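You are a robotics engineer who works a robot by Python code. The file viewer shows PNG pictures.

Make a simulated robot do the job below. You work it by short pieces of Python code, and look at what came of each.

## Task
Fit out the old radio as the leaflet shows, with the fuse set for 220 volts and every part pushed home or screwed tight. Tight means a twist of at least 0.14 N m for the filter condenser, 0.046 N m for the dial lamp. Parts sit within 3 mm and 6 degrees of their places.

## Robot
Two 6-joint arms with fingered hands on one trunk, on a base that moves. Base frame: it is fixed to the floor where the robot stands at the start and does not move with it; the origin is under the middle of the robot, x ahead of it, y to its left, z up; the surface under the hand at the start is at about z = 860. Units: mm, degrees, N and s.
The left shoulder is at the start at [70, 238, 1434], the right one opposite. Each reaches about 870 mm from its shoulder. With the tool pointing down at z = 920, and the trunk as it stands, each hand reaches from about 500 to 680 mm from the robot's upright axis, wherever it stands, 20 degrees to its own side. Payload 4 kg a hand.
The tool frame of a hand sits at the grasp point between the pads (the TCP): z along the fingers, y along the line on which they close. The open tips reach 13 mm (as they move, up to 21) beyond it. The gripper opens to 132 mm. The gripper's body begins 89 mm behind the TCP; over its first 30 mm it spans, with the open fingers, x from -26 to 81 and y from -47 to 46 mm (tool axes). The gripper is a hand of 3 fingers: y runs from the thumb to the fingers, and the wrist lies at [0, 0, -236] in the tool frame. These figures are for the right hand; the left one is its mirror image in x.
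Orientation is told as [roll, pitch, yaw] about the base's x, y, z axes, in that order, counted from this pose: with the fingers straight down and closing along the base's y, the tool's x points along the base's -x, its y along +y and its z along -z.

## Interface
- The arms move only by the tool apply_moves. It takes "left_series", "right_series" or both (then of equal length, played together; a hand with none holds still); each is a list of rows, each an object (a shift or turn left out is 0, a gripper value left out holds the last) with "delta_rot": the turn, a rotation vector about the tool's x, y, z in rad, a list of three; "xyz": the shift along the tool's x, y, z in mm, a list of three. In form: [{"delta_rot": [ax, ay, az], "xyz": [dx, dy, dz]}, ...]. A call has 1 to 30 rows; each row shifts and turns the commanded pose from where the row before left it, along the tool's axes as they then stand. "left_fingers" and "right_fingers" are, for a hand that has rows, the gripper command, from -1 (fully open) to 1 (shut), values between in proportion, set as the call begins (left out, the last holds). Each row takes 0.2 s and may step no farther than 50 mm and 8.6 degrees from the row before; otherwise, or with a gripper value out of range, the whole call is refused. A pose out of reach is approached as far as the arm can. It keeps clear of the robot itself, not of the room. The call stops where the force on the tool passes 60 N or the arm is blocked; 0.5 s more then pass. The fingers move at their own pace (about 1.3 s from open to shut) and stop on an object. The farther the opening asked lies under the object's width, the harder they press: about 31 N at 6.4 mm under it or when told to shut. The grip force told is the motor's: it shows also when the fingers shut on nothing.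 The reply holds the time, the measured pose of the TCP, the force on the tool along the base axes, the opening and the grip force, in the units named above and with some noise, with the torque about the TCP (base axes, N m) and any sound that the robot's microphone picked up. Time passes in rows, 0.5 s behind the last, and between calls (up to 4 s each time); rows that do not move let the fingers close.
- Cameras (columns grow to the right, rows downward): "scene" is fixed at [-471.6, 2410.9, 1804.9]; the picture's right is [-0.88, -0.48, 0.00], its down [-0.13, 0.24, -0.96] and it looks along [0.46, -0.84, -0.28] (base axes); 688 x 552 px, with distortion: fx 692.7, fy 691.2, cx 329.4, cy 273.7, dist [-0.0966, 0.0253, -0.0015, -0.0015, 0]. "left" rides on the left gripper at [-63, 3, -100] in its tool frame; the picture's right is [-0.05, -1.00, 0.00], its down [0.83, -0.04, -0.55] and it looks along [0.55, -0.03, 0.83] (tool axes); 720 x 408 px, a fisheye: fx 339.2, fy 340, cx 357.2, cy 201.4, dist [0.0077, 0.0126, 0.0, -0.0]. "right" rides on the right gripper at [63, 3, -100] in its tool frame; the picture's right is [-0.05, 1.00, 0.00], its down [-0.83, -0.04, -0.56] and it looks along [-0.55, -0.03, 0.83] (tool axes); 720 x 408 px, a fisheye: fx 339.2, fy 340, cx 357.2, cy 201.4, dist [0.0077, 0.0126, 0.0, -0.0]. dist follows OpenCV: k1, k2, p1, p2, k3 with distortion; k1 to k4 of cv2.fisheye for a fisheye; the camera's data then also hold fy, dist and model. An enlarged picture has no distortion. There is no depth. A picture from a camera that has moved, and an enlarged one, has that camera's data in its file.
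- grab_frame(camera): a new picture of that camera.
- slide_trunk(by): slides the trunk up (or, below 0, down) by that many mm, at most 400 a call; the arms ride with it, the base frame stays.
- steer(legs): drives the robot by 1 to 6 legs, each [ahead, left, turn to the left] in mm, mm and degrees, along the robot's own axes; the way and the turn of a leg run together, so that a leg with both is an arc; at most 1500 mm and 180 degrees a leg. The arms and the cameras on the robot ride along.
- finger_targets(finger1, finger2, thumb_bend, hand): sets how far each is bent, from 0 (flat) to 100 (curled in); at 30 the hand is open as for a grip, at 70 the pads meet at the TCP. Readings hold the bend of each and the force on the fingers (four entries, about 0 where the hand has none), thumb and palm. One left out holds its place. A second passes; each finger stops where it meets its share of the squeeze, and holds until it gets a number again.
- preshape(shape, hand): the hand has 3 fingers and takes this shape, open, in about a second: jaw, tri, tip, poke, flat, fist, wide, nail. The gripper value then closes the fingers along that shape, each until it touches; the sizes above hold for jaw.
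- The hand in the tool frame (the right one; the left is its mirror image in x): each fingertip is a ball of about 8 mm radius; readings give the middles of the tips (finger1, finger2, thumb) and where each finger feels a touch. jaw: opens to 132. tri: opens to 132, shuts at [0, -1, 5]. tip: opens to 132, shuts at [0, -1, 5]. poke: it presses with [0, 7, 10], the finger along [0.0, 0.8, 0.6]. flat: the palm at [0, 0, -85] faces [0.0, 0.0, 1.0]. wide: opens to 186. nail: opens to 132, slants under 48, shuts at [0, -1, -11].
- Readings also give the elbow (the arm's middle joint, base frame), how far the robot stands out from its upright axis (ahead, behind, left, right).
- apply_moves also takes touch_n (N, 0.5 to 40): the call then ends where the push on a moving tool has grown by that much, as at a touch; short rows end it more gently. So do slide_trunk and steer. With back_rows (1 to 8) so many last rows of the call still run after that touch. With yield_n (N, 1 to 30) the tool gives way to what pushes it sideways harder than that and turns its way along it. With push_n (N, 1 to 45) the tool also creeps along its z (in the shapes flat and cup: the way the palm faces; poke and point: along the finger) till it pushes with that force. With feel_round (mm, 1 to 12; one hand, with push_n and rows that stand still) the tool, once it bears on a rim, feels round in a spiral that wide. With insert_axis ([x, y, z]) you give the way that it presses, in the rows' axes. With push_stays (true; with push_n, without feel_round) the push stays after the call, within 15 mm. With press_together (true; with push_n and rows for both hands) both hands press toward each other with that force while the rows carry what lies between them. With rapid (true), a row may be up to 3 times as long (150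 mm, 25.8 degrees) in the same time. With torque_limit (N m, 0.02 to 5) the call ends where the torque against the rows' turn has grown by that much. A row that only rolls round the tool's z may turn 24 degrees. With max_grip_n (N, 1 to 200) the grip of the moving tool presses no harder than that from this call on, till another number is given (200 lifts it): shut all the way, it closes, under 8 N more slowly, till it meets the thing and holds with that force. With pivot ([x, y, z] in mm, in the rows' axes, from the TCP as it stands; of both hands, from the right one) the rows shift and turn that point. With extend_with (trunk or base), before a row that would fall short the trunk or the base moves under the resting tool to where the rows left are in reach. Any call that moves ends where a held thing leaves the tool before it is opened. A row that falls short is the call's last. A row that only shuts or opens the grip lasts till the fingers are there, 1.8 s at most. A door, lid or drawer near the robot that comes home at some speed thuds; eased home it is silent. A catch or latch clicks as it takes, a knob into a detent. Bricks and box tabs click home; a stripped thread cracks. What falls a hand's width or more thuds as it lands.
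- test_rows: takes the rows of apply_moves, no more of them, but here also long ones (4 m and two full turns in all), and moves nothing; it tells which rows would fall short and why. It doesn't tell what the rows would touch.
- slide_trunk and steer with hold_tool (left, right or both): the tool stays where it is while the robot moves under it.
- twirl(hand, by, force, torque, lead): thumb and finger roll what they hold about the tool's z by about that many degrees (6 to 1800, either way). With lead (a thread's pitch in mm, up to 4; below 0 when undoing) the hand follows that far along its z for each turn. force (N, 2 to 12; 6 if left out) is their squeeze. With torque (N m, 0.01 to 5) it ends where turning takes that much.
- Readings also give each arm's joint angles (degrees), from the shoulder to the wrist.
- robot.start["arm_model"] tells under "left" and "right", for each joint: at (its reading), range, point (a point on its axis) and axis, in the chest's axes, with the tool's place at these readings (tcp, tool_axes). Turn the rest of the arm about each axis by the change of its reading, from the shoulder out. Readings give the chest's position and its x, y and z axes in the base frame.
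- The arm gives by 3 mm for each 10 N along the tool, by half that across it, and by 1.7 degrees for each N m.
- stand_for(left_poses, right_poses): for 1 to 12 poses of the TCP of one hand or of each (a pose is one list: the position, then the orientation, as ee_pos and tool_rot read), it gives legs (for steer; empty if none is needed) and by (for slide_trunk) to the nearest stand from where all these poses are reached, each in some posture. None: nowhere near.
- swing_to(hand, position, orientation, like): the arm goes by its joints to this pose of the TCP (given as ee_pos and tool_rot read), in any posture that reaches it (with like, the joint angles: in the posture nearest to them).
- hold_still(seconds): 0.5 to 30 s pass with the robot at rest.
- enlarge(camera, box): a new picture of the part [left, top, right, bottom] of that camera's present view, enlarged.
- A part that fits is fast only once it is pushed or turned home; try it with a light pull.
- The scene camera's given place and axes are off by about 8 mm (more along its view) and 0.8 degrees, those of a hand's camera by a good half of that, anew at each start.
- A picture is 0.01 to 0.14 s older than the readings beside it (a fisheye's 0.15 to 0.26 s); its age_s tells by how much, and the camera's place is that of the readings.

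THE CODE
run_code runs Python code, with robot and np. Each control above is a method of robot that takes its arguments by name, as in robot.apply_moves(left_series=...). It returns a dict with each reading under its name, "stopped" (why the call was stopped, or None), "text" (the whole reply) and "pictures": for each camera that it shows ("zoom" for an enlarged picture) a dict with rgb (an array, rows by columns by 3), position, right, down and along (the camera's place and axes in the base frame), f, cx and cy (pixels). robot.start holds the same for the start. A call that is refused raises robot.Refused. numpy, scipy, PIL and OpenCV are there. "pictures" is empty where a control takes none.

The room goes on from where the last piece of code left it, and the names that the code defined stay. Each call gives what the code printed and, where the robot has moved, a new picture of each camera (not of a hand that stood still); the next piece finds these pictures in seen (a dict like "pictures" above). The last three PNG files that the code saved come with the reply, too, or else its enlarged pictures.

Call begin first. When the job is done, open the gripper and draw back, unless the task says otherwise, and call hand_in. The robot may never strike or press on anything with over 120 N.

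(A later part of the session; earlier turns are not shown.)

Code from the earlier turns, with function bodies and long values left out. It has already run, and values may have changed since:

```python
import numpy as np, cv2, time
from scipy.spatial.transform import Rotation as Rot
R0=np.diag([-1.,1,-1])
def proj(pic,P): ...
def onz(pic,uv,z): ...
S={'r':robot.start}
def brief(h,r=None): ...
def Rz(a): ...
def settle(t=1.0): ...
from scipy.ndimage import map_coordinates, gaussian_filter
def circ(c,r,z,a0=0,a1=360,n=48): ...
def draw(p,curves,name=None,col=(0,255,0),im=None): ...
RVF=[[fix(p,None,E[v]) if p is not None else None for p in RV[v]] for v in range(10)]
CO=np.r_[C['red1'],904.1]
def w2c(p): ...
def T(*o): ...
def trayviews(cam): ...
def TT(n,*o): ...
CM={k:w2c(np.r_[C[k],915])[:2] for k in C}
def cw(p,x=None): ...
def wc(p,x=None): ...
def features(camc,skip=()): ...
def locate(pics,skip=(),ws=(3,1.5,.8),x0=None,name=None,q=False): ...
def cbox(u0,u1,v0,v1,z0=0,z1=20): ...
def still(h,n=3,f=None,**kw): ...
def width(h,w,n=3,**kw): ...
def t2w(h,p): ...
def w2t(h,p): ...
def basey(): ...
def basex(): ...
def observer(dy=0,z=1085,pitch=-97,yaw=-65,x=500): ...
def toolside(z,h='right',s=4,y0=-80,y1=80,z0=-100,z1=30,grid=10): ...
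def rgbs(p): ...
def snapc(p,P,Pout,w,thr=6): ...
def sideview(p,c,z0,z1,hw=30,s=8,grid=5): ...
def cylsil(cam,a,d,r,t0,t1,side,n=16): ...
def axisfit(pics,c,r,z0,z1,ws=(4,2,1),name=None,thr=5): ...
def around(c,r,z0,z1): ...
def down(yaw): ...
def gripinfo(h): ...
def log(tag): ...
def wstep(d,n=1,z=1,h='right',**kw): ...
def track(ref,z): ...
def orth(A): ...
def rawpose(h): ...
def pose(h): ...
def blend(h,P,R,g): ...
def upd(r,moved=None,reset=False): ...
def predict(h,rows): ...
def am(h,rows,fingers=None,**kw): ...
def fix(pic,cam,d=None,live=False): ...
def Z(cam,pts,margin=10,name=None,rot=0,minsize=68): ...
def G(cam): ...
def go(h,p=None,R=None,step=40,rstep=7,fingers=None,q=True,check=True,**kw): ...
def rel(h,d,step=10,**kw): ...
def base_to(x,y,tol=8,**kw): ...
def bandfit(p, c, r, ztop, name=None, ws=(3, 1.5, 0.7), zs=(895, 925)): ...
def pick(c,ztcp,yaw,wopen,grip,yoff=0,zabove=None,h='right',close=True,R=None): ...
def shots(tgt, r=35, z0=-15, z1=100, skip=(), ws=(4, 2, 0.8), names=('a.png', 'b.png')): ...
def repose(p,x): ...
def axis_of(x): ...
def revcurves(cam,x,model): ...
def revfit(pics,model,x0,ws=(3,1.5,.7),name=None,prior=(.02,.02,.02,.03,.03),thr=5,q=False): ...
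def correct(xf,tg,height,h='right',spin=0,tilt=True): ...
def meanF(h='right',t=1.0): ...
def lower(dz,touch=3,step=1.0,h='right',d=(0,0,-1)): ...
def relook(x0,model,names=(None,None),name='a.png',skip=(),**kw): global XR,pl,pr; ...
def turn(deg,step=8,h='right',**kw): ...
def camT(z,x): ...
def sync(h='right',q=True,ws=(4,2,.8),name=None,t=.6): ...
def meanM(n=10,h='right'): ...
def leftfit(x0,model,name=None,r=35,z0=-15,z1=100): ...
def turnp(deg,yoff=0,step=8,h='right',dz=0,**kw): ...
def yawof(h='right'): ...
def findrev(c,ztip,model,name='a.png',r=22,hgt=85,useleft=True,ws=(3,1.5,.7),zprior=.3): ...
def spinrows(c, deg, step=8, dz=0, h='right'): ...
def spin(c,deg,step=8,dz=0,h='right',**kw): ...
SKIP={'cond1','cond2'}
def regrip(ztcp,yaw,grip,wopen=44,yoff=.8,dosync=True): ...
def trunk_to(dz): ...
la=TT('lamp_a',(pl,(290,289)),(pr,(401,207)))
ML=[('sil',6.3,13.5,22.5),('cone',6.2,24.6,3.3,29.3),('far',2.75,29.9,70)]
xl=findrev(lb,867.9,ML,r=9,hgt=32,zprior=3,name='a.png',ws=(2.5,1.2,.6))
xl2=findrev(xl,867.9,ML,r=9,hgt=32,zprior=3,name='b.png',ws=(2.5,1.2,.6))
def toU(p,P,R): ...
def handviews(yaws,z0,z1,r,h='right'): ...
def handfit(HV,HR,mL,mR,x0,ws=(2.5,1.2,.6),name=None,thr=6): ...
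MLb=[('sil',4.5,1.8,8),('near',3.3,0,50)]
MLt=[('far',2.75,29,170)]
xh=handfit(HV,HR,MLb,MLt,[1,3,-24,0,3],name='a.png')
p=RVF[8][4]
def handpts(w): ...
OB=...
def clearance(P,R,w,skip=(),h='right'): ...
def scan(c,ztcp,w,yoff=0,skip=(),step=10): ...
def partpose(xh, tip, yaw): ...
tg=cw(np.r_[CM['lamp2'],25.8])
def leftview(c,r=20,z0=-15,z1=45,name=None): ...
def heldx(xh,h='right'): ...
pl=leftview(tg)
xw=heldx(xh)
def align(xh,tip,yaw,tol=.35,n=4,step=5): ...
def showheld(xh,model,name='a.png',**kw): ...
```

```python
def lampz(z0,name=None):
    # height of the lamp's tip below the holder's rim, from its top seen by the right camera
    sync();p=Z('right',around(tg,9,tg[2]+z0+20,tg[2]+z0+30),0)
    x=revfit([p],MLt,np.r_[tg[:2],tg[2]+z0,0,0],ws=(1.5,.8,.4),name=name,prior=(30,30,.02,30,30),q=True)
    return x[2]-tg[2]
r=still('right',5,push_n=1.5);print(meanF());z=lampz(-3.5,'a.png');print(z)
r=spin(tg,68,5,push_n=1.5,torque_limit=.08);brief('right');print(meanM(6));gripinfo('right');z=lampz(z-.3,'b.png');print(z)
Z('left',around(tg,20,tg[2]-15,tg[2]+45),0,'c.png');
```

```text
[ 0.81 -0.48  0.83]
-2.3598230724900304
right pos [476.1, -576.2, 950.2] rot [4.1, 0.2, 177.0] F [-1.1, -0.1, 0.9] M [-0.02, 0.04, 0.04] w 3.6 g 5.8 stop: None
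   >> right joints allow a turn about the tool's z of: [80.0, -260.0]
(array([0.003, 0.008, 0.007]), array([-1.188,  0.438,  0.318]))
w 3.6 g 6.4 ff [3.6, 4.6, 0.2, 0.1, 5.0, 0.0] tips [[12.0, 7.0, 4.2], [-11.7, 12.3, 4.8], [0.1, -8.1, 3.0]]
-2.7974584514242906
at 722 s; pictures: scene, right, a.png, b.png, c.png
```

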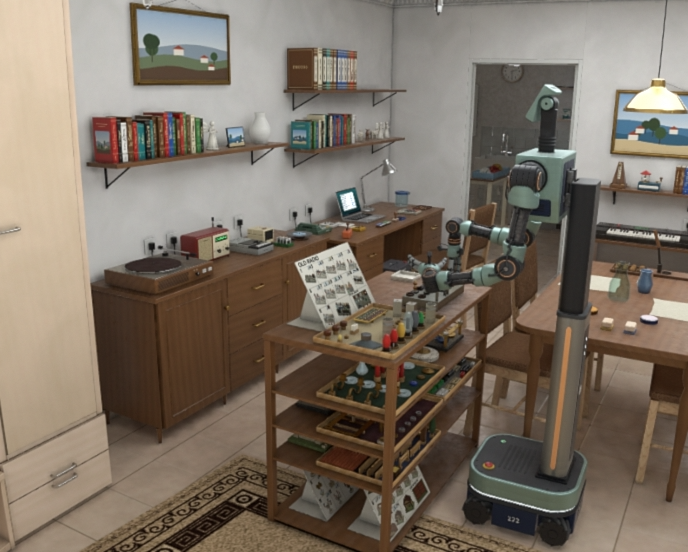

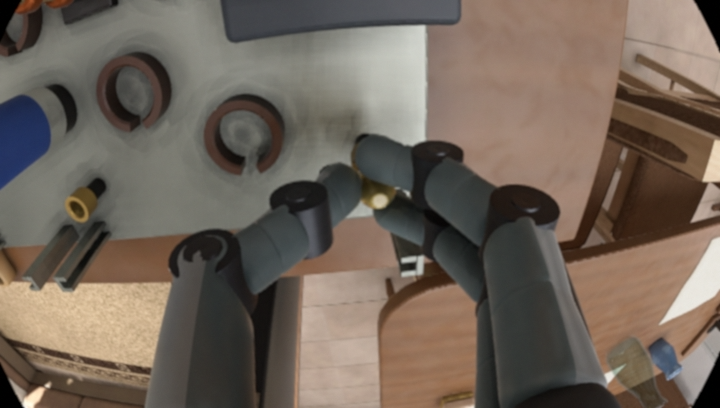

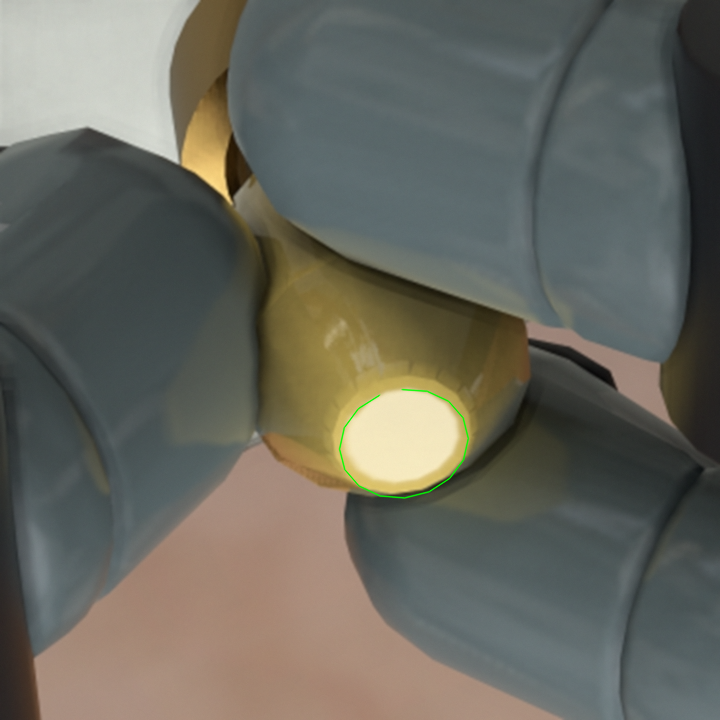

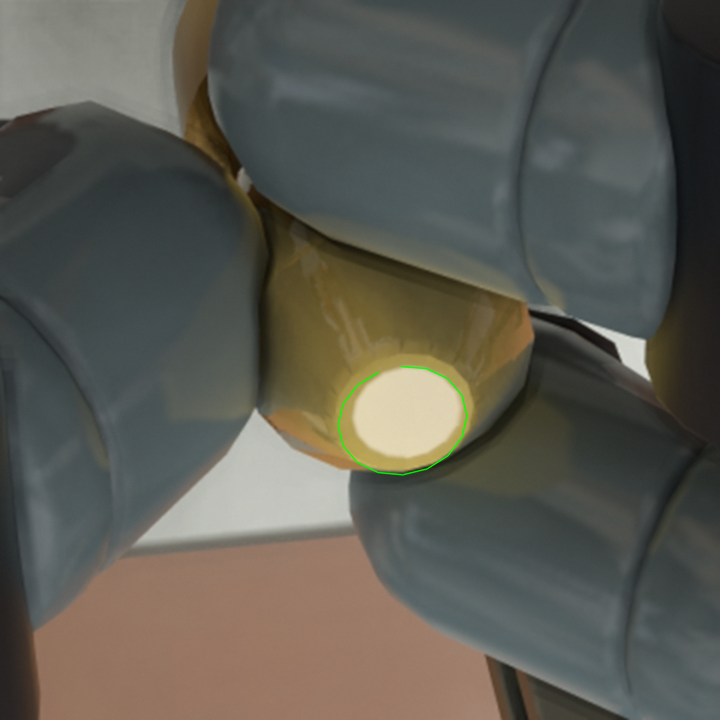

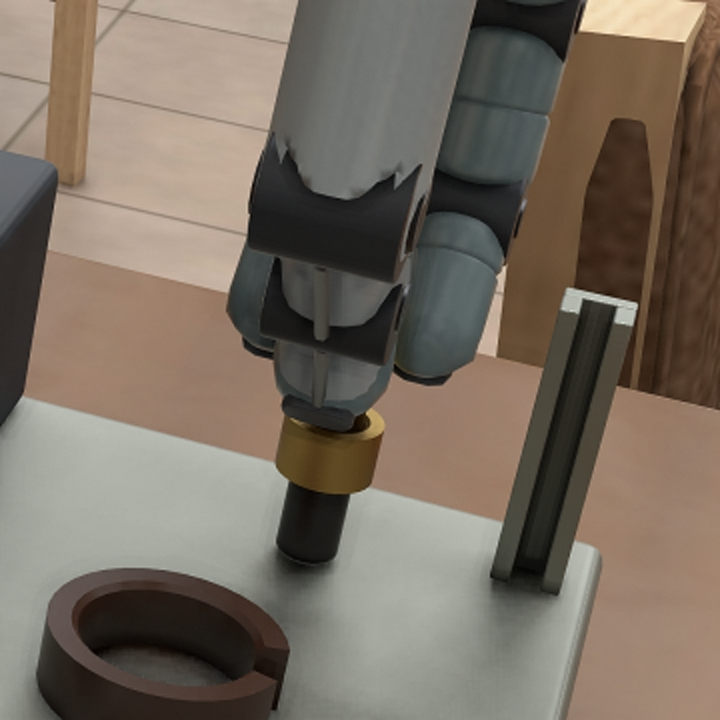

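```python
rel('right',[0,0,1.0]);F=meanF();print('pull',F);rel('right',[0,0,-.9]);print(meanF())
MLs=[('sil',6.25,12,22),('cone',6.1,23.8,3.3,28.3),('near',5.0,9.0,55),('far',2.9,28.8,60)]
def lampz(z0,name=None):
    p=leftview(tg,r=12,z0=-5,z1=30)
    x=revfit([p],MLs,np.r_[tg[:2],tg[2]+z0,0,0],ws=(1.2,.7,.4),name=name,prior=(1,1,.02,3,3),q=True)
    return x[2]-tg[2]
if F[2]<-1:
    width('right',17,2);spin(tg,yawof()+110,8);settle(.5)
    z=lampz(-3.5,'a.png');print(z)
```

```text
pull [ 0.29 -0.21  0.02]
[-0.39  0.44  2.5 ]
at 726 s; pictures: scene
```

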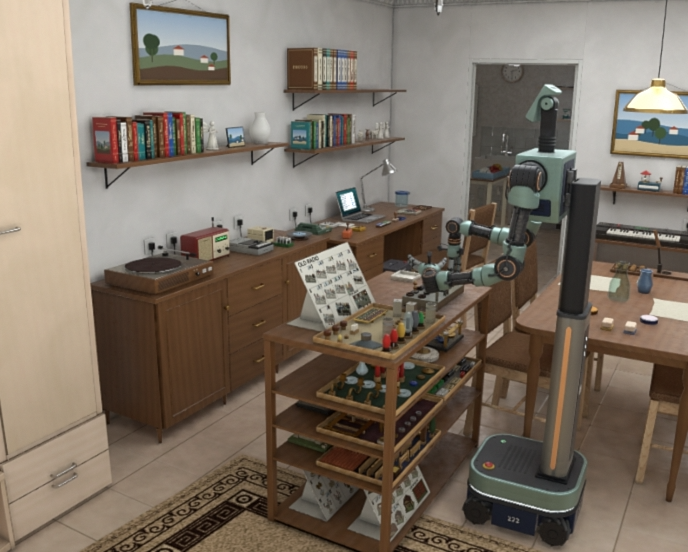

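```python
sync();P=pose('right')[0]
for k in range(4):
    rel('right',[0,0,.6]);F=meanF();sync();print('pull',F,pose('right')[0]-P)
    if F[2]<-1.5: break
Z('left',around(tg,20,tg[2]-15,tg[2]+45),0,'c.png');
```

```text
pull [0.91 0.01 0.83] [-0.11   0.167  0.22 ]
pull [ 1.09 -0.43  0.76] [-0.11   0.171  0.209]
pull [-0.69 -1.3  -1.34] [0.107 0.358 0.574]
pull [-0.96  0.96 -2.79] [ 0.096 -0.027  0.74 ]
at 735 s; pictures: scene, c.png
```

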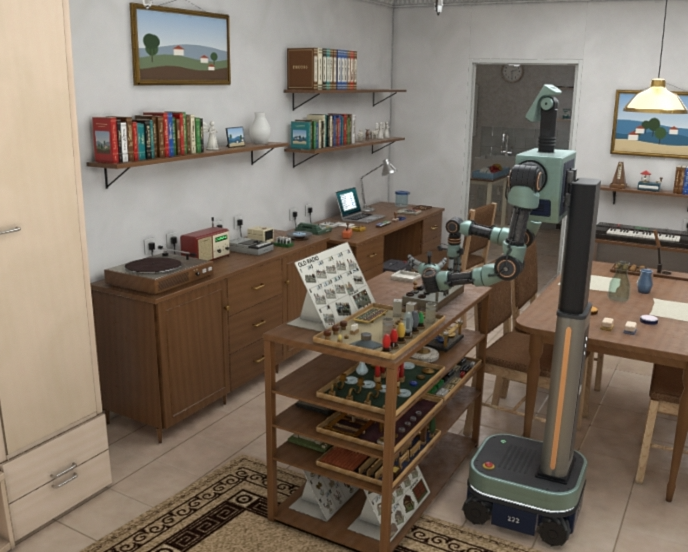

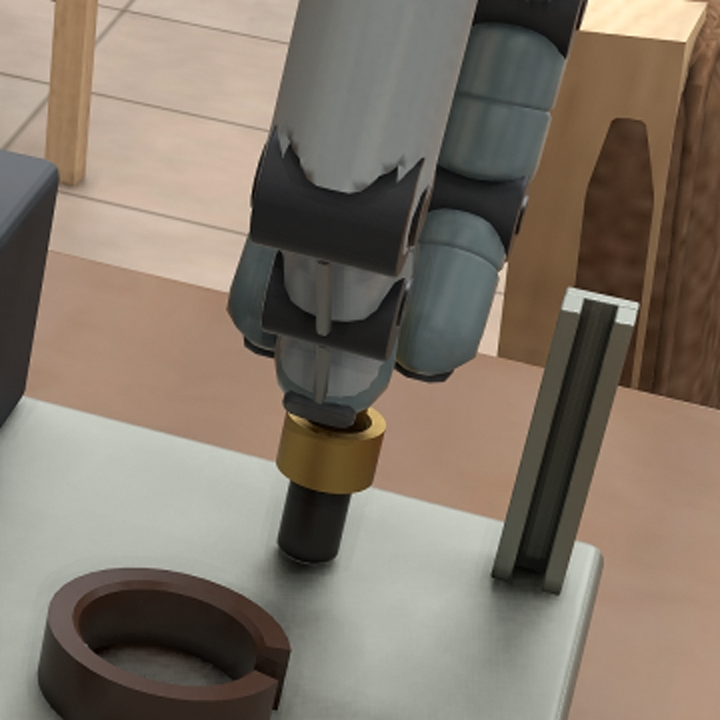

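```python
rel('right',[0,0,-1]);width('right',19,2);spin(tg,yawof()+110,8);settle(.5)
z=lampz(-3.3,'a.png');print(z)
def lampstroke(z,y0,y1,grip=6,step=6,tl=.07,yoff=4.0,name='b.png'):
    sync();R=down(y0);go('right',np.r_[tg[:2],tg[2]+z+24.5]-R@np.array([0,yoff,0]),R)
    still('right',5,1.0,max_grip_n=grip);F=meanF(t=.5);tips=np.array(S['r']['right_fingertips'])[:,1];Ft=F@pose('right')[1]
    r=spin(tg,y0-y1,step,push_n=1.2,torque_limit=tl)
    print('Ftool',Ft.round(1),'tips',tips,'end',r['right_force'],r['right_moment'],r['right_gripper_force'],r['stopped'],end=' ')
    if r['stopped']: print();return z,r
    width('right',19,2);spin(tg,yawof()-y0,8);settle(.5)
    z=lampz(z-.3,name);print('z',z.round(2));return z,r
for k in range(4):
    z,r=lampstroke(z,-110,-186)
    if r['stopped']: break
```

```text
-0.46699260415914523
Ftool [0.  1.7 0.2] tips [ 8.4  6.8 -9.9] end [0.1, -1.7, 1.5] [-0.02, -0.01, 0.0] 6.0 None z -1.94
Ftool [0.4 1.6 0.1] tips [ 8.3  8.8 -9.6] end [-0.5, -2.9, 0.8] [-0.01, 0.0, 0.01] 6.1 None z -2.02
Ftool [ 0.   0.5 -0. ] tips [  9.    8.3 -10.4] end [-1.0, -1.8, 0.8] [-0.02, 0.02, 0.02] 6.2 None z -1.94
Ftool [-0.1  0.2 -0.2] tips [ 9.  10.7 -9.7] end [1.7, -1.0, 2.1] [-0.02, -0.05, 0.02] 6.0 None z -1.93
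at 784 s; pictures: scene, right, a.png, b.png
```

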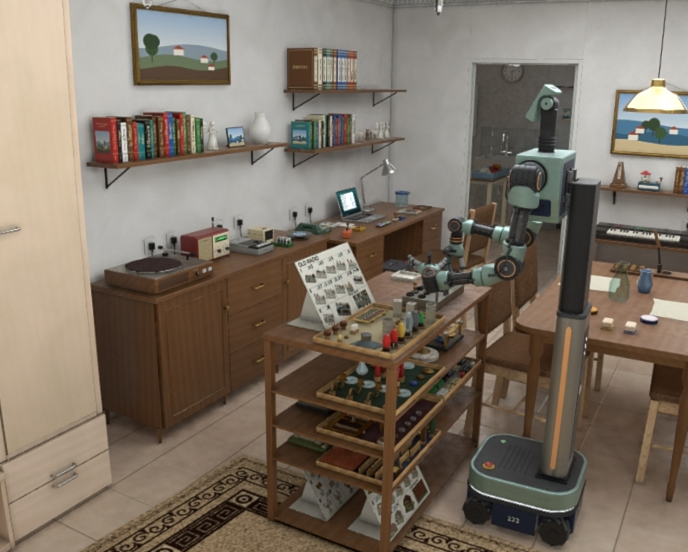

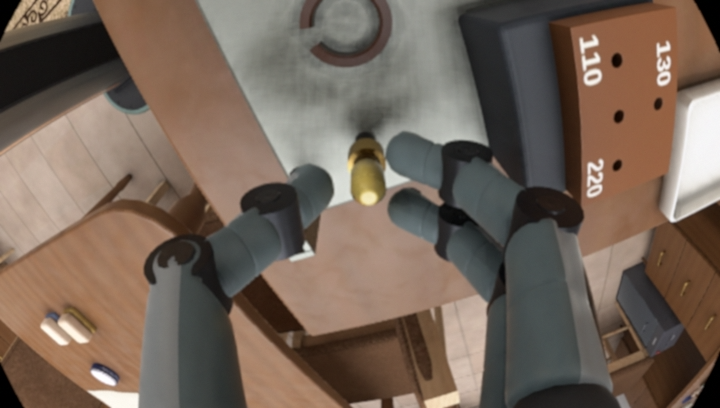

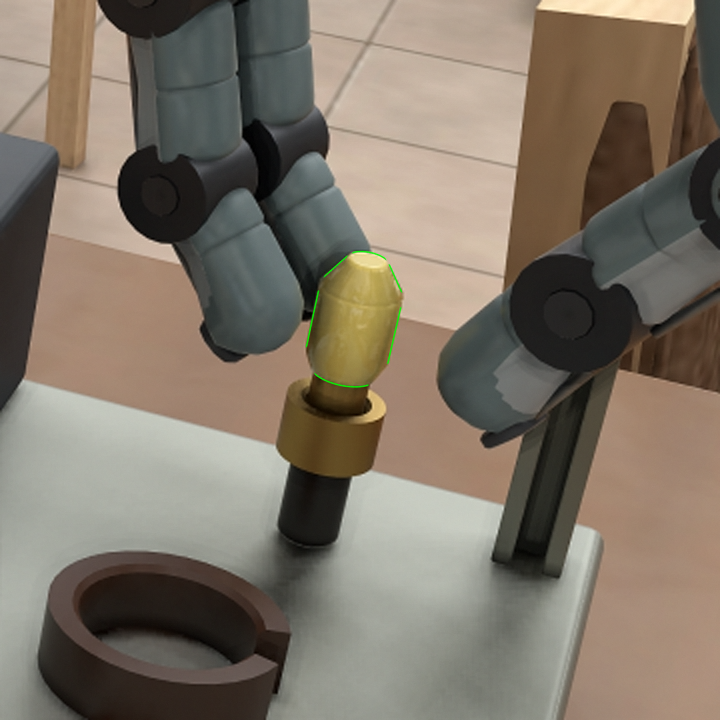

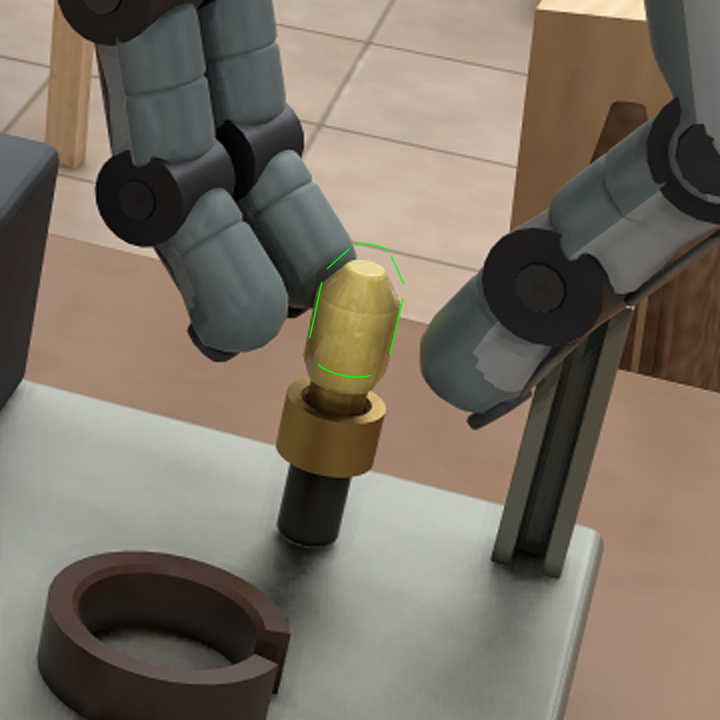

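```python
def edgescore(p,curves):
    s=0;G_=rgbs(p)
    for P,Po in curves:
        uv=proj(p,P);t=np.gradient(uv,axis=0);n=np.c_[t[:,1],-t[:,0]];n/=np.linalg.norm(n,axis=1)[:,None]+1e-9
        d=np.sqrt(sum((map_coordinates(g,(uv+n).T[::-1],order=1,mode='nearest')-map_coordinates(g,(uv-n).T[::-1],order=1,mode='nearest'))**2 for g in G_)/3)
        s+=np.minimum(d,25).mean()
    return s
def zsearch(p,model,c,z0,z1,name=None):
    zs=np.arange(z0,z1,.05);sc=[edgescore(p,revcurves(p['position'],np.r_[c[:2],c[2]+z,0,0],model)) for z in zs];z=zs[np.argmax(sc)]
    if name: draw(p,[P for P,Po in revcurves(p['position'],np.r_[c[:2],c[2]+z,0,0],model)],name)
    return z
MLs=[('cone',6.1,23.8,3.3,28.3),('near',5.0,9.0,55),('far',2.9,28.8,60)]
def lampz(z0,name=None): return zsearch(leftview(tg,r=12,z0=-5,z1=30),MLs,tg,z0-3,z0+2,name)
z=lampz(-4.5,'a.png');print(z)
for k in range(8):
    z,r=lampstroke(z,-110,-186,step=4 if z<-6 else 6,tl=.05,yoff=4.5)
    if r['stopped']: break
```

```text
-4.900000000000009
Ftool [-0.2  0.7  0.4] tips [12.6  8.4 -9.8] end [1.5, -1.1, 0.9] [0.02, 0.0, 0.03] 5.1 None z -5.25
Ftool [0.8 0.3 0.1] tips [ 7.3 10.6 -9.3] end [-0.3, -1.1, 2.9] [-0.01, -0.02, 0.02] 6.7 None z -5.5
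Ftool [-0.1  1.2 -0.3] tips [10.3  8.6 -9.6] end [-0.1, -3.1, 1.3] [0.0, -0.02, 0.01] 5.1 None z -5.9
Ftool [-0.2 -0.6 -0.3] tips [ 9.9 10.8 -9.1] end [-0.2, -1.0, 2.0] [-0.03, 0.01, -0.02] 6.0 None z -6.3
Ftool [0.3 0.2 0.2] tips [ 8.4  9.5 -9.3] end [1.5, 2.4, 2.3] [0.01, -0.04, 0.02] 5.4 None z -6.65
Ftool [ 0.5 -0.1  0.2] tips [ 9.7 11.7 -7.4] end [3.5, -0.5, 0.1] [-0.02, -0.02, 0.01] 5.8 None z -6.95
Ftool [ 0.6  2.5 -0.1] tips [  7.7   9.  -10.4] end [2.6, -0.7, 1.4] [0.01, -0.04, 0.05] 6.1 None z -7.4
Ftool [-0.2  0.5  0. ] tips [ 8.9  9.9 -8.8] end [0.8, -0.6, 0.6] [0.0, 0.0, -0.01] 4.1 None z -7.65
at 877 s; pictures: scene, right, a.png, b.png
```

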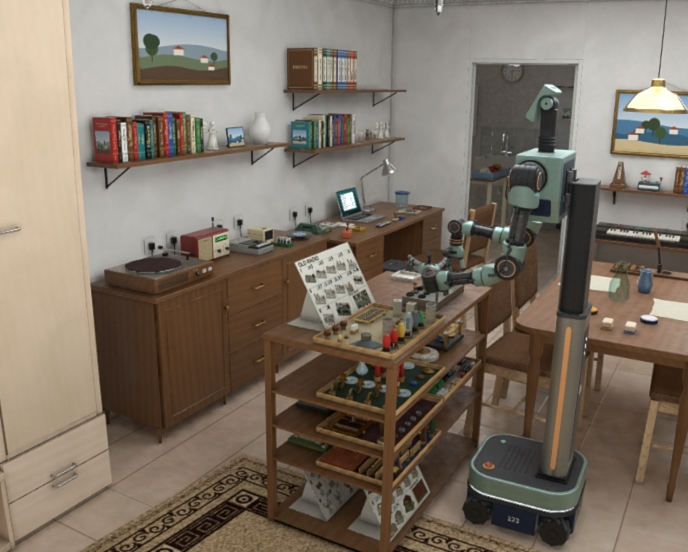

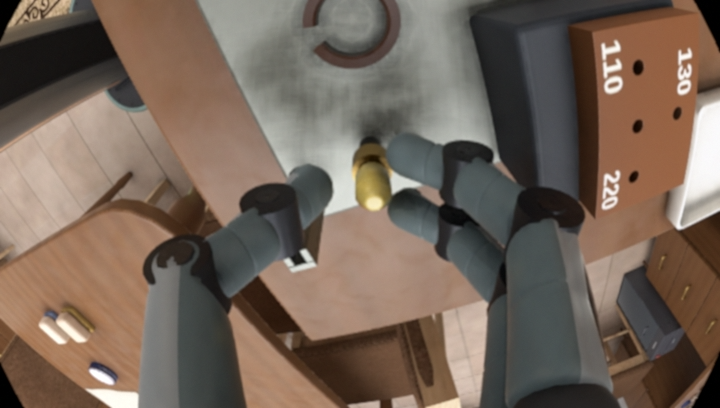

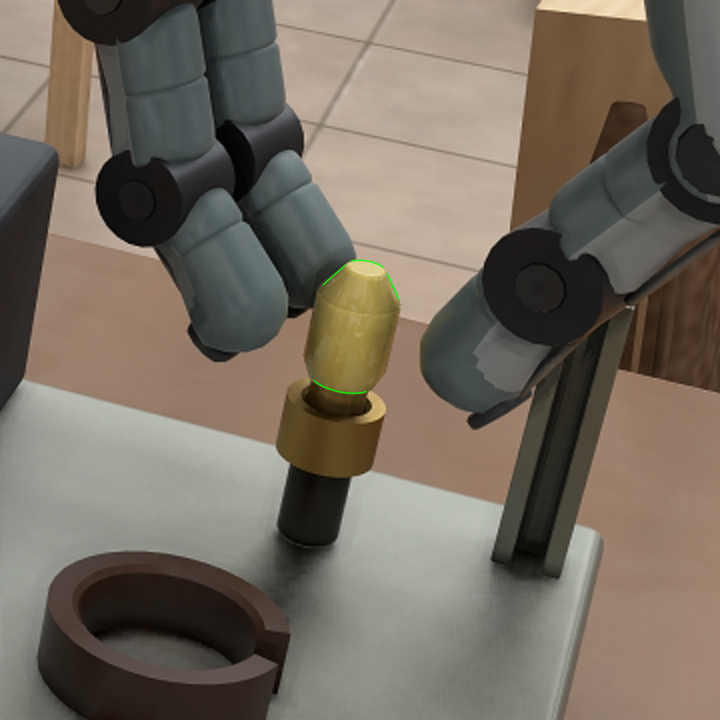

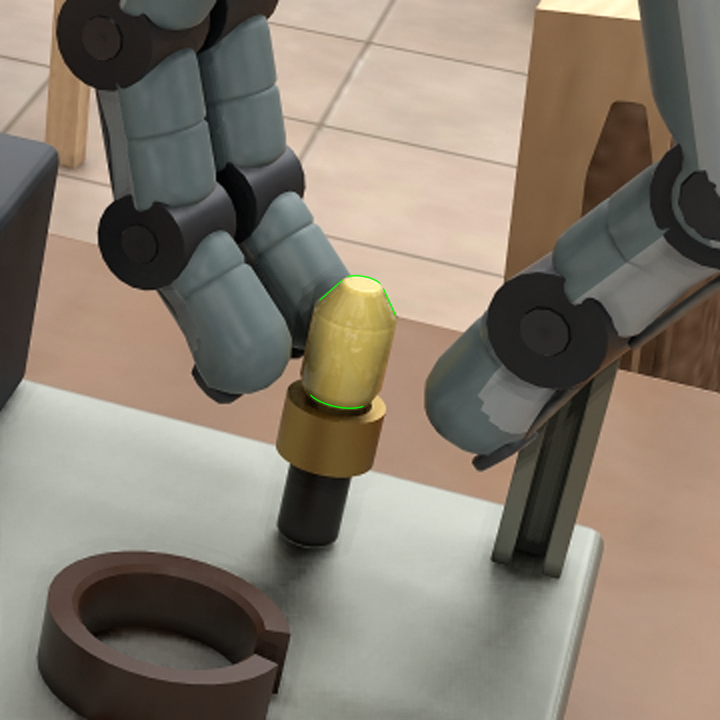

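```python
def axisM(n=8):
    M,F=meanM(n);d=pose('right')[0]-tg
    return M[2]+d[0]*F[1]/1000-d[1]*F[0]/1000,F
def lampgrip(z,y0,grip,yoff=4.5):
    sync();R=down(y0);go('right',np.r_[tg[:2],tg[2]+z+24]-R@np.array([0,yoff,0]),R)
    still('right',7,1.0,max_grip_n=grip)
print('bias',axisM(20))
seat=False
for s_ in range(4):
    lampgrip(z,-110,8)
    for k in range(5):
        r=spin(tg,15,3,dz=-.07,torque_limit=.05);m,F=axisM(5);print(yawof().round(),round(m,3),F.round(1),r['right_gripper_force'],r['stopped'])
        if r['stopped'] or m>.035: seat=True;break
    if seat: break
    width('right',19,2);spin(tg,yawof()+110,8);settle(.5);z=lampz(z-.3,'b.png');print('z',z)
```

```text
bias (np.float64(0.003940092299897575), array([-0.048,  0.027,  0.02 ]))
-125.0 0.017 [0.1 0.1 0.3] 7.6 None
-140.0 0.009 [-0.3  1.7 -0.2] 8.2 None
-155.0 0.001 [-0.3  2.4  0. ] 7.8 None
-170.0 0.029 [ 1.7 -0.4  0.1] 7.9 None
-185.0 0.016 [ 3.5  1.1 -0.1] 7.6 None
z -8.099999999999639
-125.0 0.016 [-2.3 -1.   0.1] 8.5 None
-140.0 0.003 [-0.  -0.1  0.1] 7.5 None
-155.0 0.023 [-2.5  1.1 -1.8] 8.3 None
-170.0 0.02 [ 0.1  0.  -2. ] 8.1 None
-185.0 0.03 [-2.1  1.4 -0.2] 8.1 None
z -8.449999999999598
-122.0 0.041 [ 1.3 -0.2  0. ] 7.9 stopped in row 5 (right hand): the torque grew by the amount asked; the commanded pose is now the measured one
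at 950 s; pictures: scene, right, b.png
```

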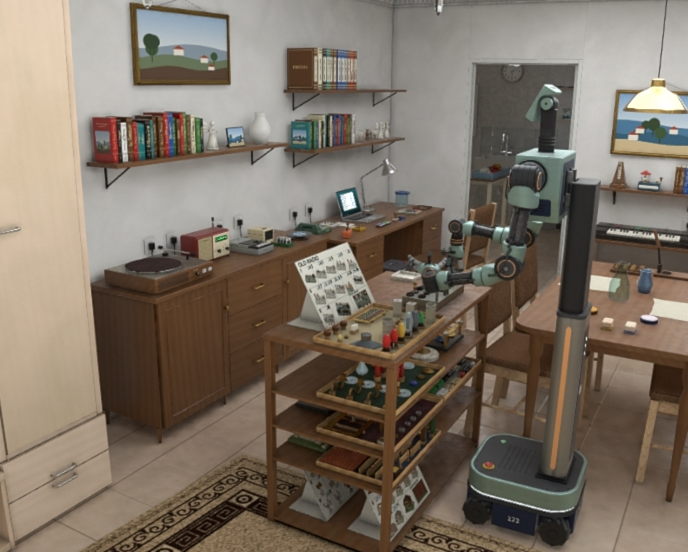

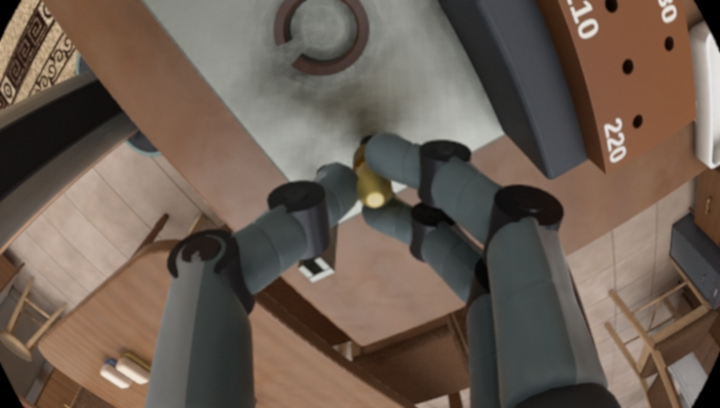

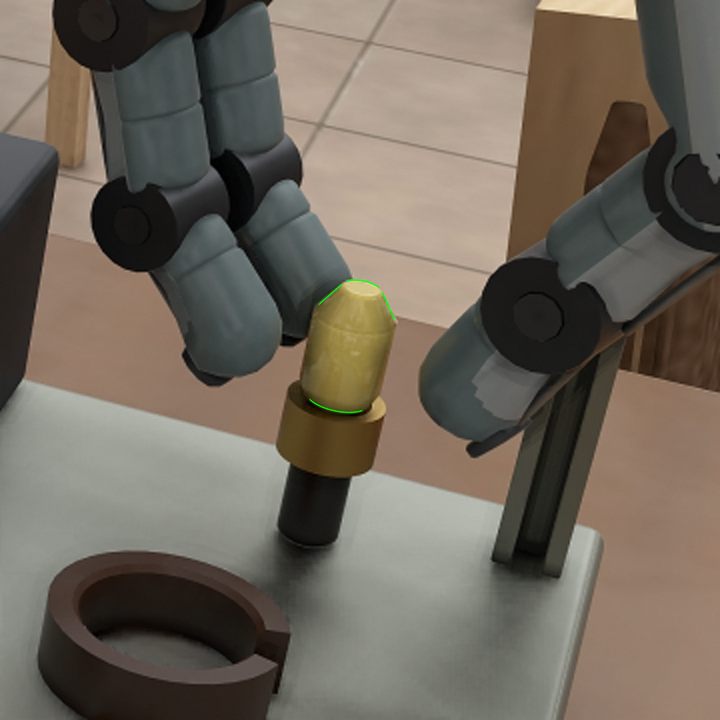

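```python
print(axisM(20))
for k in range(10):
    r=spin(tg,2,2);m,F=axisM(20);print(yawof().round(1),round(m,3),F.round(1),S['r']['right_gripper_force'],S['r']['right_finger forces'],r['stopped'])
    if m>.066: break
brief('right',r)
```

```text
(np.float64(0.026182432323428016), array([ 1.118, -0.336,  0.022]))
-124.2 0.02 [1.7 0.1 0.2] 5.6 [7.6, 5.7, 0.1, 0.0, 4.7, 0.0] None
-126.1 0.025 [ 0.1  1.9 -0. ] 5.4 [6.3, 3.6, 0.1, 0.0, 5.1, 0.1] None
-128.0 0.03 [ 1.4  0.4 -0. ] 5.6 [7.4, 4.3, 0.1, 0.0, 4.9, 0.0] None
-129.9 0.035 [ 1.3  0.5 -0. ] 7.9 [8.4, 5.3, 0.1, 0.0, 7.1, 0.0] None
-132.0 0.045 [1.4 0.  0. ] 7.5 [8.8, 5.9, 0.0, 0.0, 6.8, 0.1] None
-134.0 0.035 [-0.7 -1.4  0. ] 8.4 [7.4, 6.8, 0.0, 0.0, 7.2, 0.0] None
-136.0 0.045 [ 1.1 -0.3  0.1] 8.0 [8.9, 6.6, 0.1, 0.1, 7.0, 0.1] None
-137.8 0.058 [ 1.1 -0.2 -0. ] 8.3 [9.6, 5.8, 0.0, 0.1, 7.0, 0.0] None
-140.1 0.054 [ 1.5 -0.   0.1] 7.8 [10.4, 5.7, 0.0, 0.0, 6.9, 0.0] None
-142.0 0.054 [ 2.5 -1.6  0.1] 8.1 [11.3, 6.3, 0.0, 0.1, 6.2, 0.0] None
right pos [473.3, -578.7, 945.6] rot [0.1, 0.4, -141.9] F [2.6, -0.5, 0.1] M [-0.04, -0.04, 0.05] w 1.3 g 7.9 stop: None
   >> right joints allow a turn about the tool's z of: [120.0, -220.0]
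at 1067 s; pictures: scene, right
```

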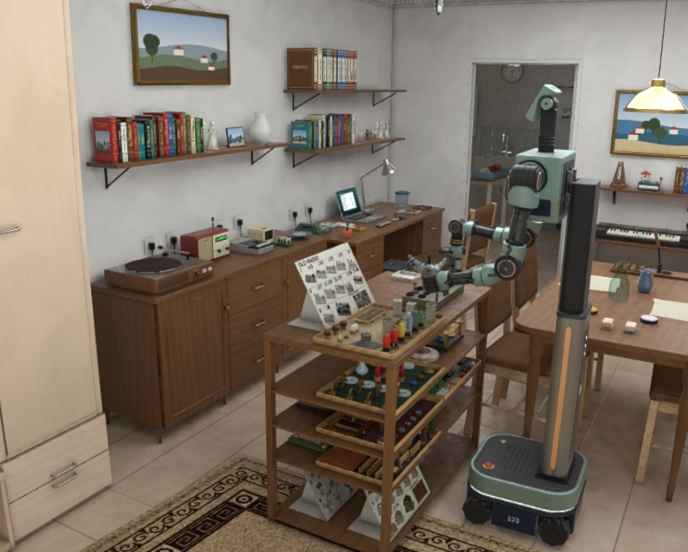

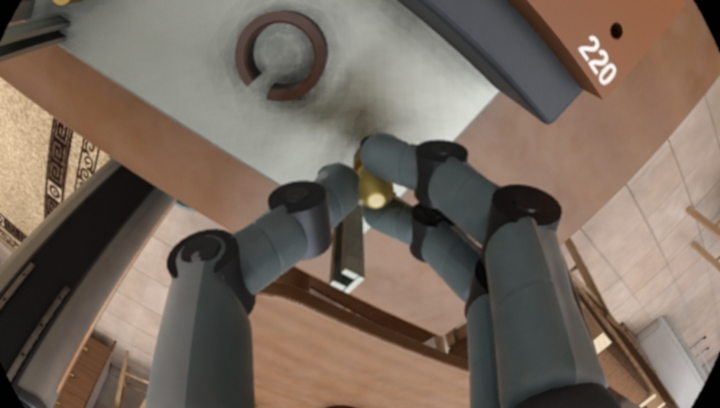

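```python
for k in range(8):
    r=spin(tg,3,1.5);m,F=axisM(16);print(yawof().round(1),round(m,3),F.round(1),S['r']['right_gripper_force'],S['r']['right_finger forces'],r['stopped'])
    if m>.070: break
brief('right',r)
```

```text
-145.1 0.048 [2.2 0.1 0.2] 7.7 [12.3, 6.4, 0.0, 0.1, 6.5, 0.0] None
-148.2 0.054 [3.3 0.6 0.2] 7.7 [12.5, 5.9, 0.0, 0.0, 6.6, 0.1] None
-151.0 0.047 [ 0.9  1.6 -0.1] 7.7 [11.2, 6.6, 0.1, 0.0, 7.3, 0.1] None
-154.3 0.052 [ 1.9 -0.   0.1] 7.9 [11.2, 6.9, 0.0, 0.0, 6.7, 0.0] None
-157.2 0.062 [2.1 0.2 0.2] 8.2 [11.5, 6.7, 0.1, 0.0, 6.9, 0.1] None
-160.1 0.067 [3.7 0.7 0.1] 8.0 [12.7, 5.9, 0.0, 0.1, 6.9, 0.0] None
-163.0 0.07 [ 3.6  0.8 -0. ] 7.6 [13.3, 6.1, 0.0, 0.0, 7.1, 0.0] None
right pos [472.7, -579.5, 944.7] rot [-0.1, 0.1, -162.9] F [3.7, 1.3, -0.6] M [-0.02, -0.04, 0.11] w 1.3 g 8.5 stop: None
   >> right joints allow a turn about the tool's z of: [100.0, -240.0]
at 1129 s; pictures: scene, right
```

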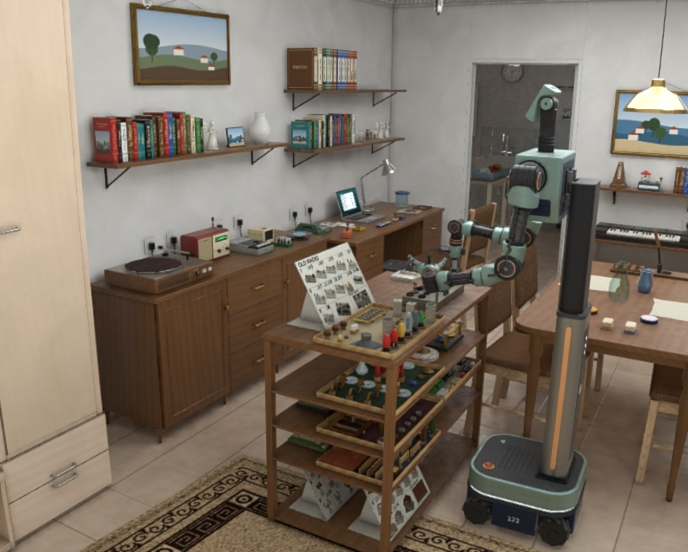

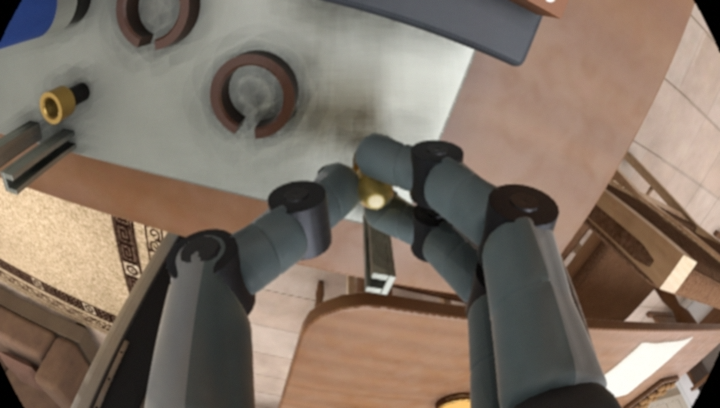

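```python
width('right',19,2);spin(tg,yawof()+112,8);settle(.5);z=lampz(z,'b.png');print('z',z)
lampgrip(z,-112,12,4.7);gripinfo('right');print(axisM(10))
y0=yawof();r=spin(tg,25,1,torque_limit=.07);print(yawof()-y0,r['right_moment'],r['stopped']);brief('right');print(axisM(16))
```

```text
z -8.399999999999554
w 0.4 g 12.4 ff [5.0, 5.9, 0.0, 0.1, 10.3, 0.0] tips [[11.8, 5.8, 4.5], [-12.2, 10.5, 4.4], [-0.6, -8.5, 4.0]]
(np.float64(0.002505312605683007), array([-1.324,  1.228, -0.045]))
-24.839756368776378 [-0.06, 0.03, 0.06] None
right pos [472.5, -579.1, 944.8] rot [-0.1, 0.1, -136.6] F [-3.5, 1.6, 0.0] M [-0.06, 0.03, 0.06] w 0.0 g 12.4 stop: None
   >> right joints allow a turn about the tool's z of: [120.0, -210.0]
(np.float64(0.0593654313336509), array([-2.973,  1.119,  0.031]))
at 1159 s; pictures: scene, right, b.png
```

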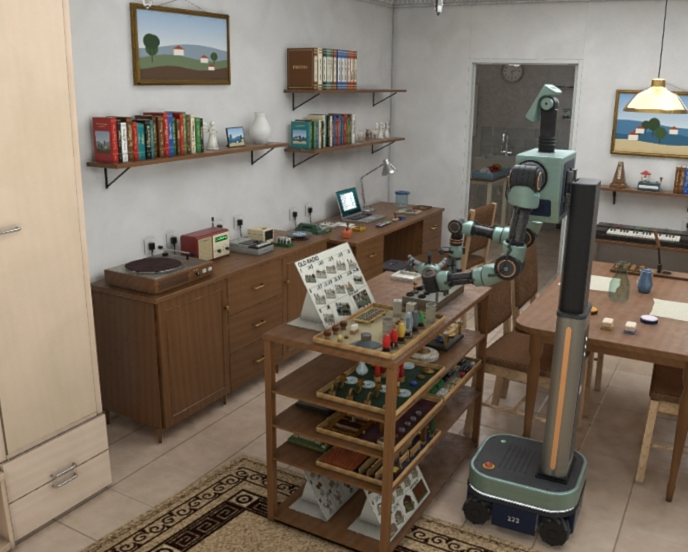

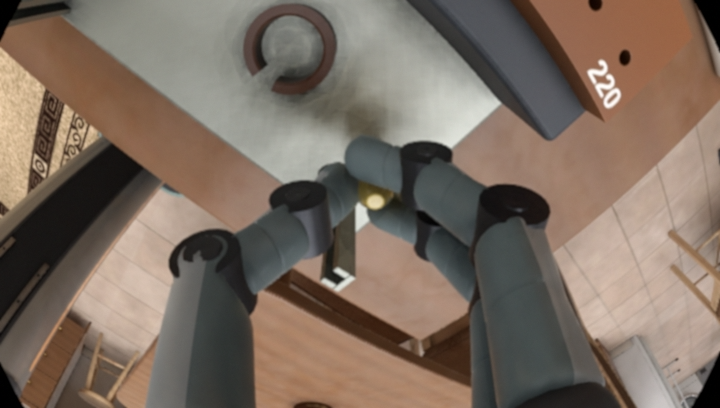

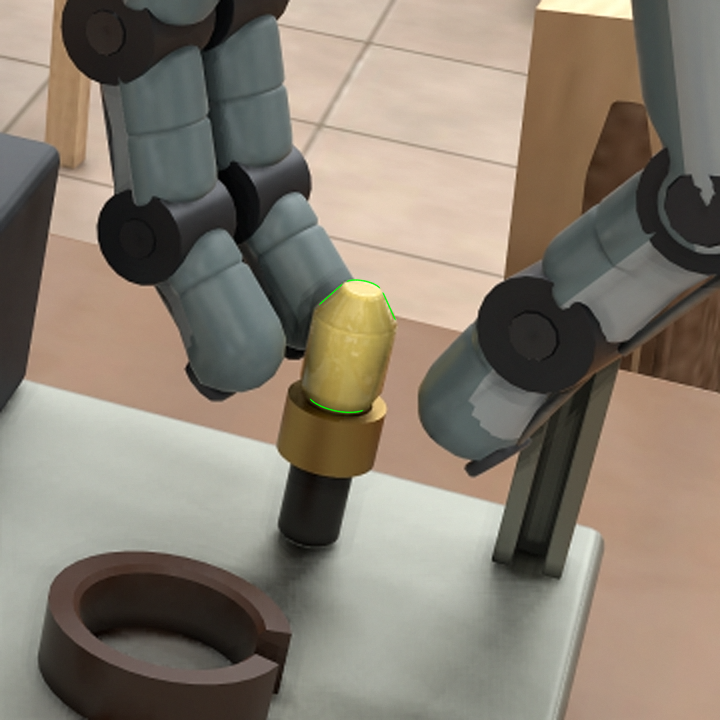

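```python
spin(tg,-12,3);width('right',22,3);settle(.5);print(lampz(z));rel('right',[0,0,60]);go('right',[500,-570,1075],down(-160))
base_to(0,535);trunk_to(-30)
width('right',26)
go('right',[la[0],la[1]+3.5,960],down(-180));go('right',[la[0],la[1]+3.5,915],down(-180),step=10);settle()
xl=findrev(la,867.9,ML,r=9,hgt=32,zprior=3,name='a.png',ws=(2.5,1.2,.6));print(w2t('right',xl[:3]+[0,0,30]))
pick(xl,891.7,-180,None,6,4.2,close=False)
xl2=findrev(xl,867.9,ML,r=9,hgt=32,zprior=3,name='b.png',ws=(2.5,1.2,.6));print(w2t('right',xl2[:3]+[0,0,30]))
```

```text
-8.499999999999513
Traceback (most recent call last):
  File "code83", line 2, in <module>
    spin(tg,-12,3);width('right',22,3);settle(.5);print(lampz(z));rel('right',[0,0,60]);go('right',[500,-570,1075],down(-160))
                                                                                        ~~^^^^^^^^^^^^^^^^^^^^^^^^^^^^^^^^^^^^
  File "code45", line 48, in go
    if check: chk(h,rows if len(rows)<=30 else mkrows(p0,Ra,p,Rb,n=30))
              ~~~^^^^^^^^^^^^^^^^^^^^^^^^^^^^^^^^^^^^^^^^^^^^^^^^^^^^^^
  File "code20", line 8, in chk
    if not t.startswith('every row'): raise RuntimeError(t)
                                      ^^^^^^^^^^^^^^^^^^^^^
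RuntimeError: right hand would fall short: row 6 (row 6: joint 5 at its end (1 is at the shoulder); short by 11.0 mm and 5.0 degrees; no clear posture reaches the last pose from here; it does with the base 71.0 mm ahead and 71.0 to the left; it does with the tool turned by [14.0, -6.0, 0.0] degrees about the base axes; with extend_with the robot looks for a place from which the rows are in reach)
right fingertips at the last pose, as now bent (base frame): [[518.0, -586.0, 1071.0], [495.0, -593.0, 1071.0], [493.0, -552.0, 1072.0]]
at 1164 s; pictures: scene, right, 2587_zoom.png, 2589_zoom.png, 2591_zoom.png
```

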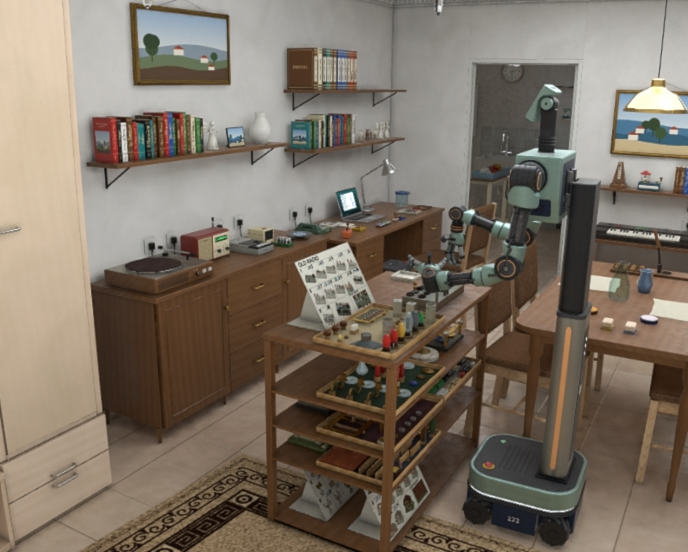

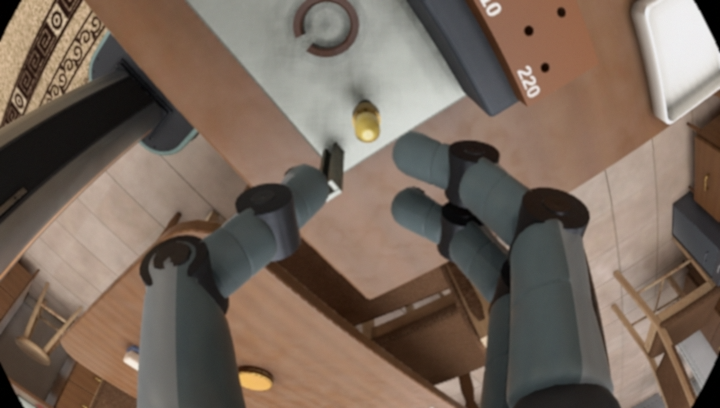

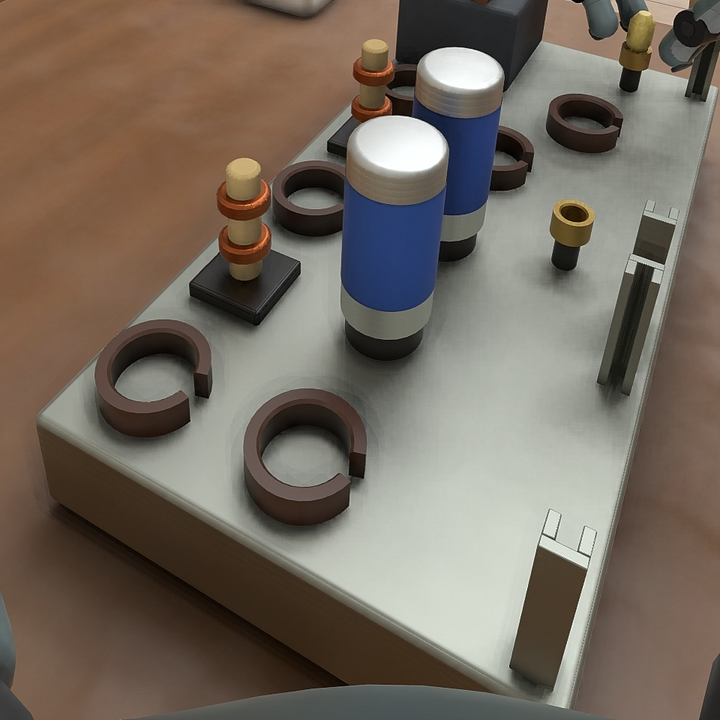

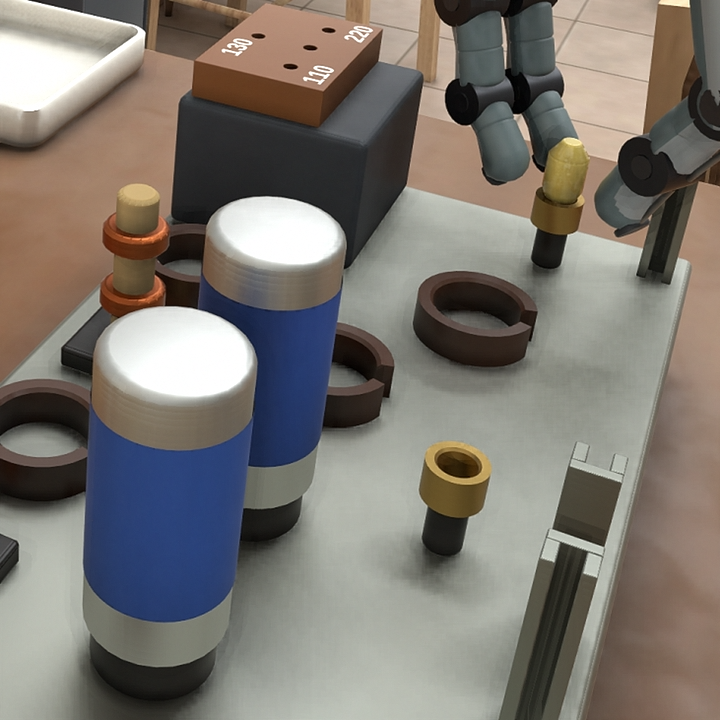

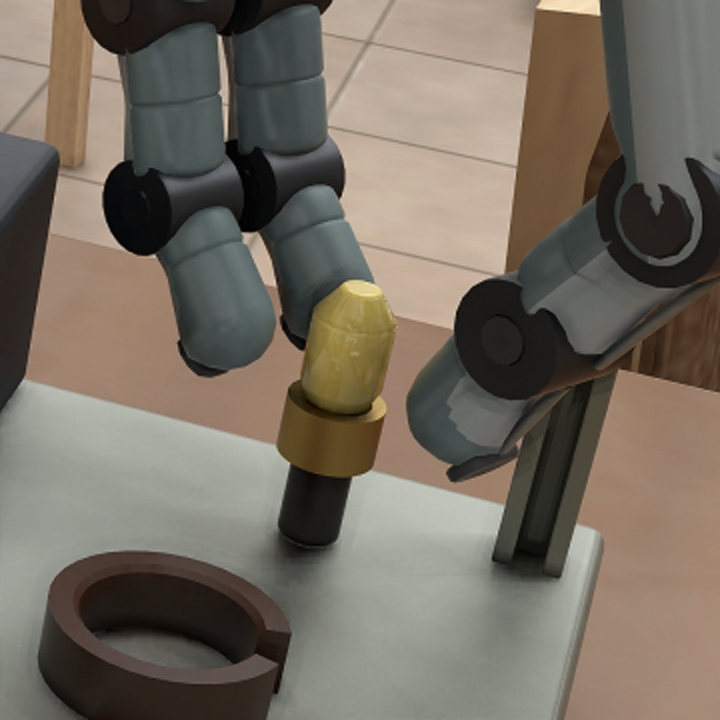

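```python
R=down(-112);go('right',np.r_[tg[:2],tg[2]+45]-R@np.array([0,4.7,0]),R)
sync();go('right',np.r_[tg[:2],tg[2]+z+24.5]-R@np.array([0,4.7,0]),R,step=5,touch_n=3)
sync();go('right',np.r_[tg[:2],tg[2]+z+24.5]-R@np.array([.6,4.7,0]),R);still('right',7,1.0,max_grip_n=9);gripinfo('right')
for k in range(8):
    r=spin(tg,6,2,torque_limit=.08);m,F=axisM(12);print(yawof().round(1),round(m,3),F.round(1),S['r']['right_gripper_force'],S['r']['right_finger forces'][:5],np.array(S['r']['right_fingertips'])[:,1],r['stopped'])
    if m>.066: break
```

```text
w 2.6 g 6.4 ff [3.7, 2.8, 0.0, 0.0, 4.6, 0.0] tips [[12.3, 11.7, 4.9], [-12.5, 6.3, 4.9], [0.5, -10.1, 3.3]]
-118.0 0.02 [1.4 0.2 0.1] 6.5 [5.8, 3.1, 0.1, 0.0, 4.5] [10.2  6.3 -9.1] None
-123.9 0.039 [ 0.7  0.5 -0.1] 6.4 [6.3, 2.9, 0.0, 0.0, 4.3] [10.2  6.3 -9.1] None
-130.1 0.035 [ 0.3 -0.7 -0.4] 6.4 [6.7, 4.1, 0.0, 0.0, 5.0] [10.2  6.3 -9.2] None
-135.9 0.037 [ 1.8 -0.7  0. ] 6.7 [8.8, 5.4, 0.1, 0.0, 4.1] [10.5  5.2 -8. ] None
-142.0 0.05 [ 1.7  0.3 -0. ] 9.4 [12.2, 6.2, 0.0, 0.0, 7.8] [ 9.2  5.2 -8. ] None
-148.2 0.075 [1.9 0.  0.1] 9.3 [13.6, 6.6, 0.0, 0.1, 7.9] [ 9.2  5.2 -8. ] None
at 1214 s; pictures: scene, right, 2601_zoom.png, 2607_zoom.png
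```

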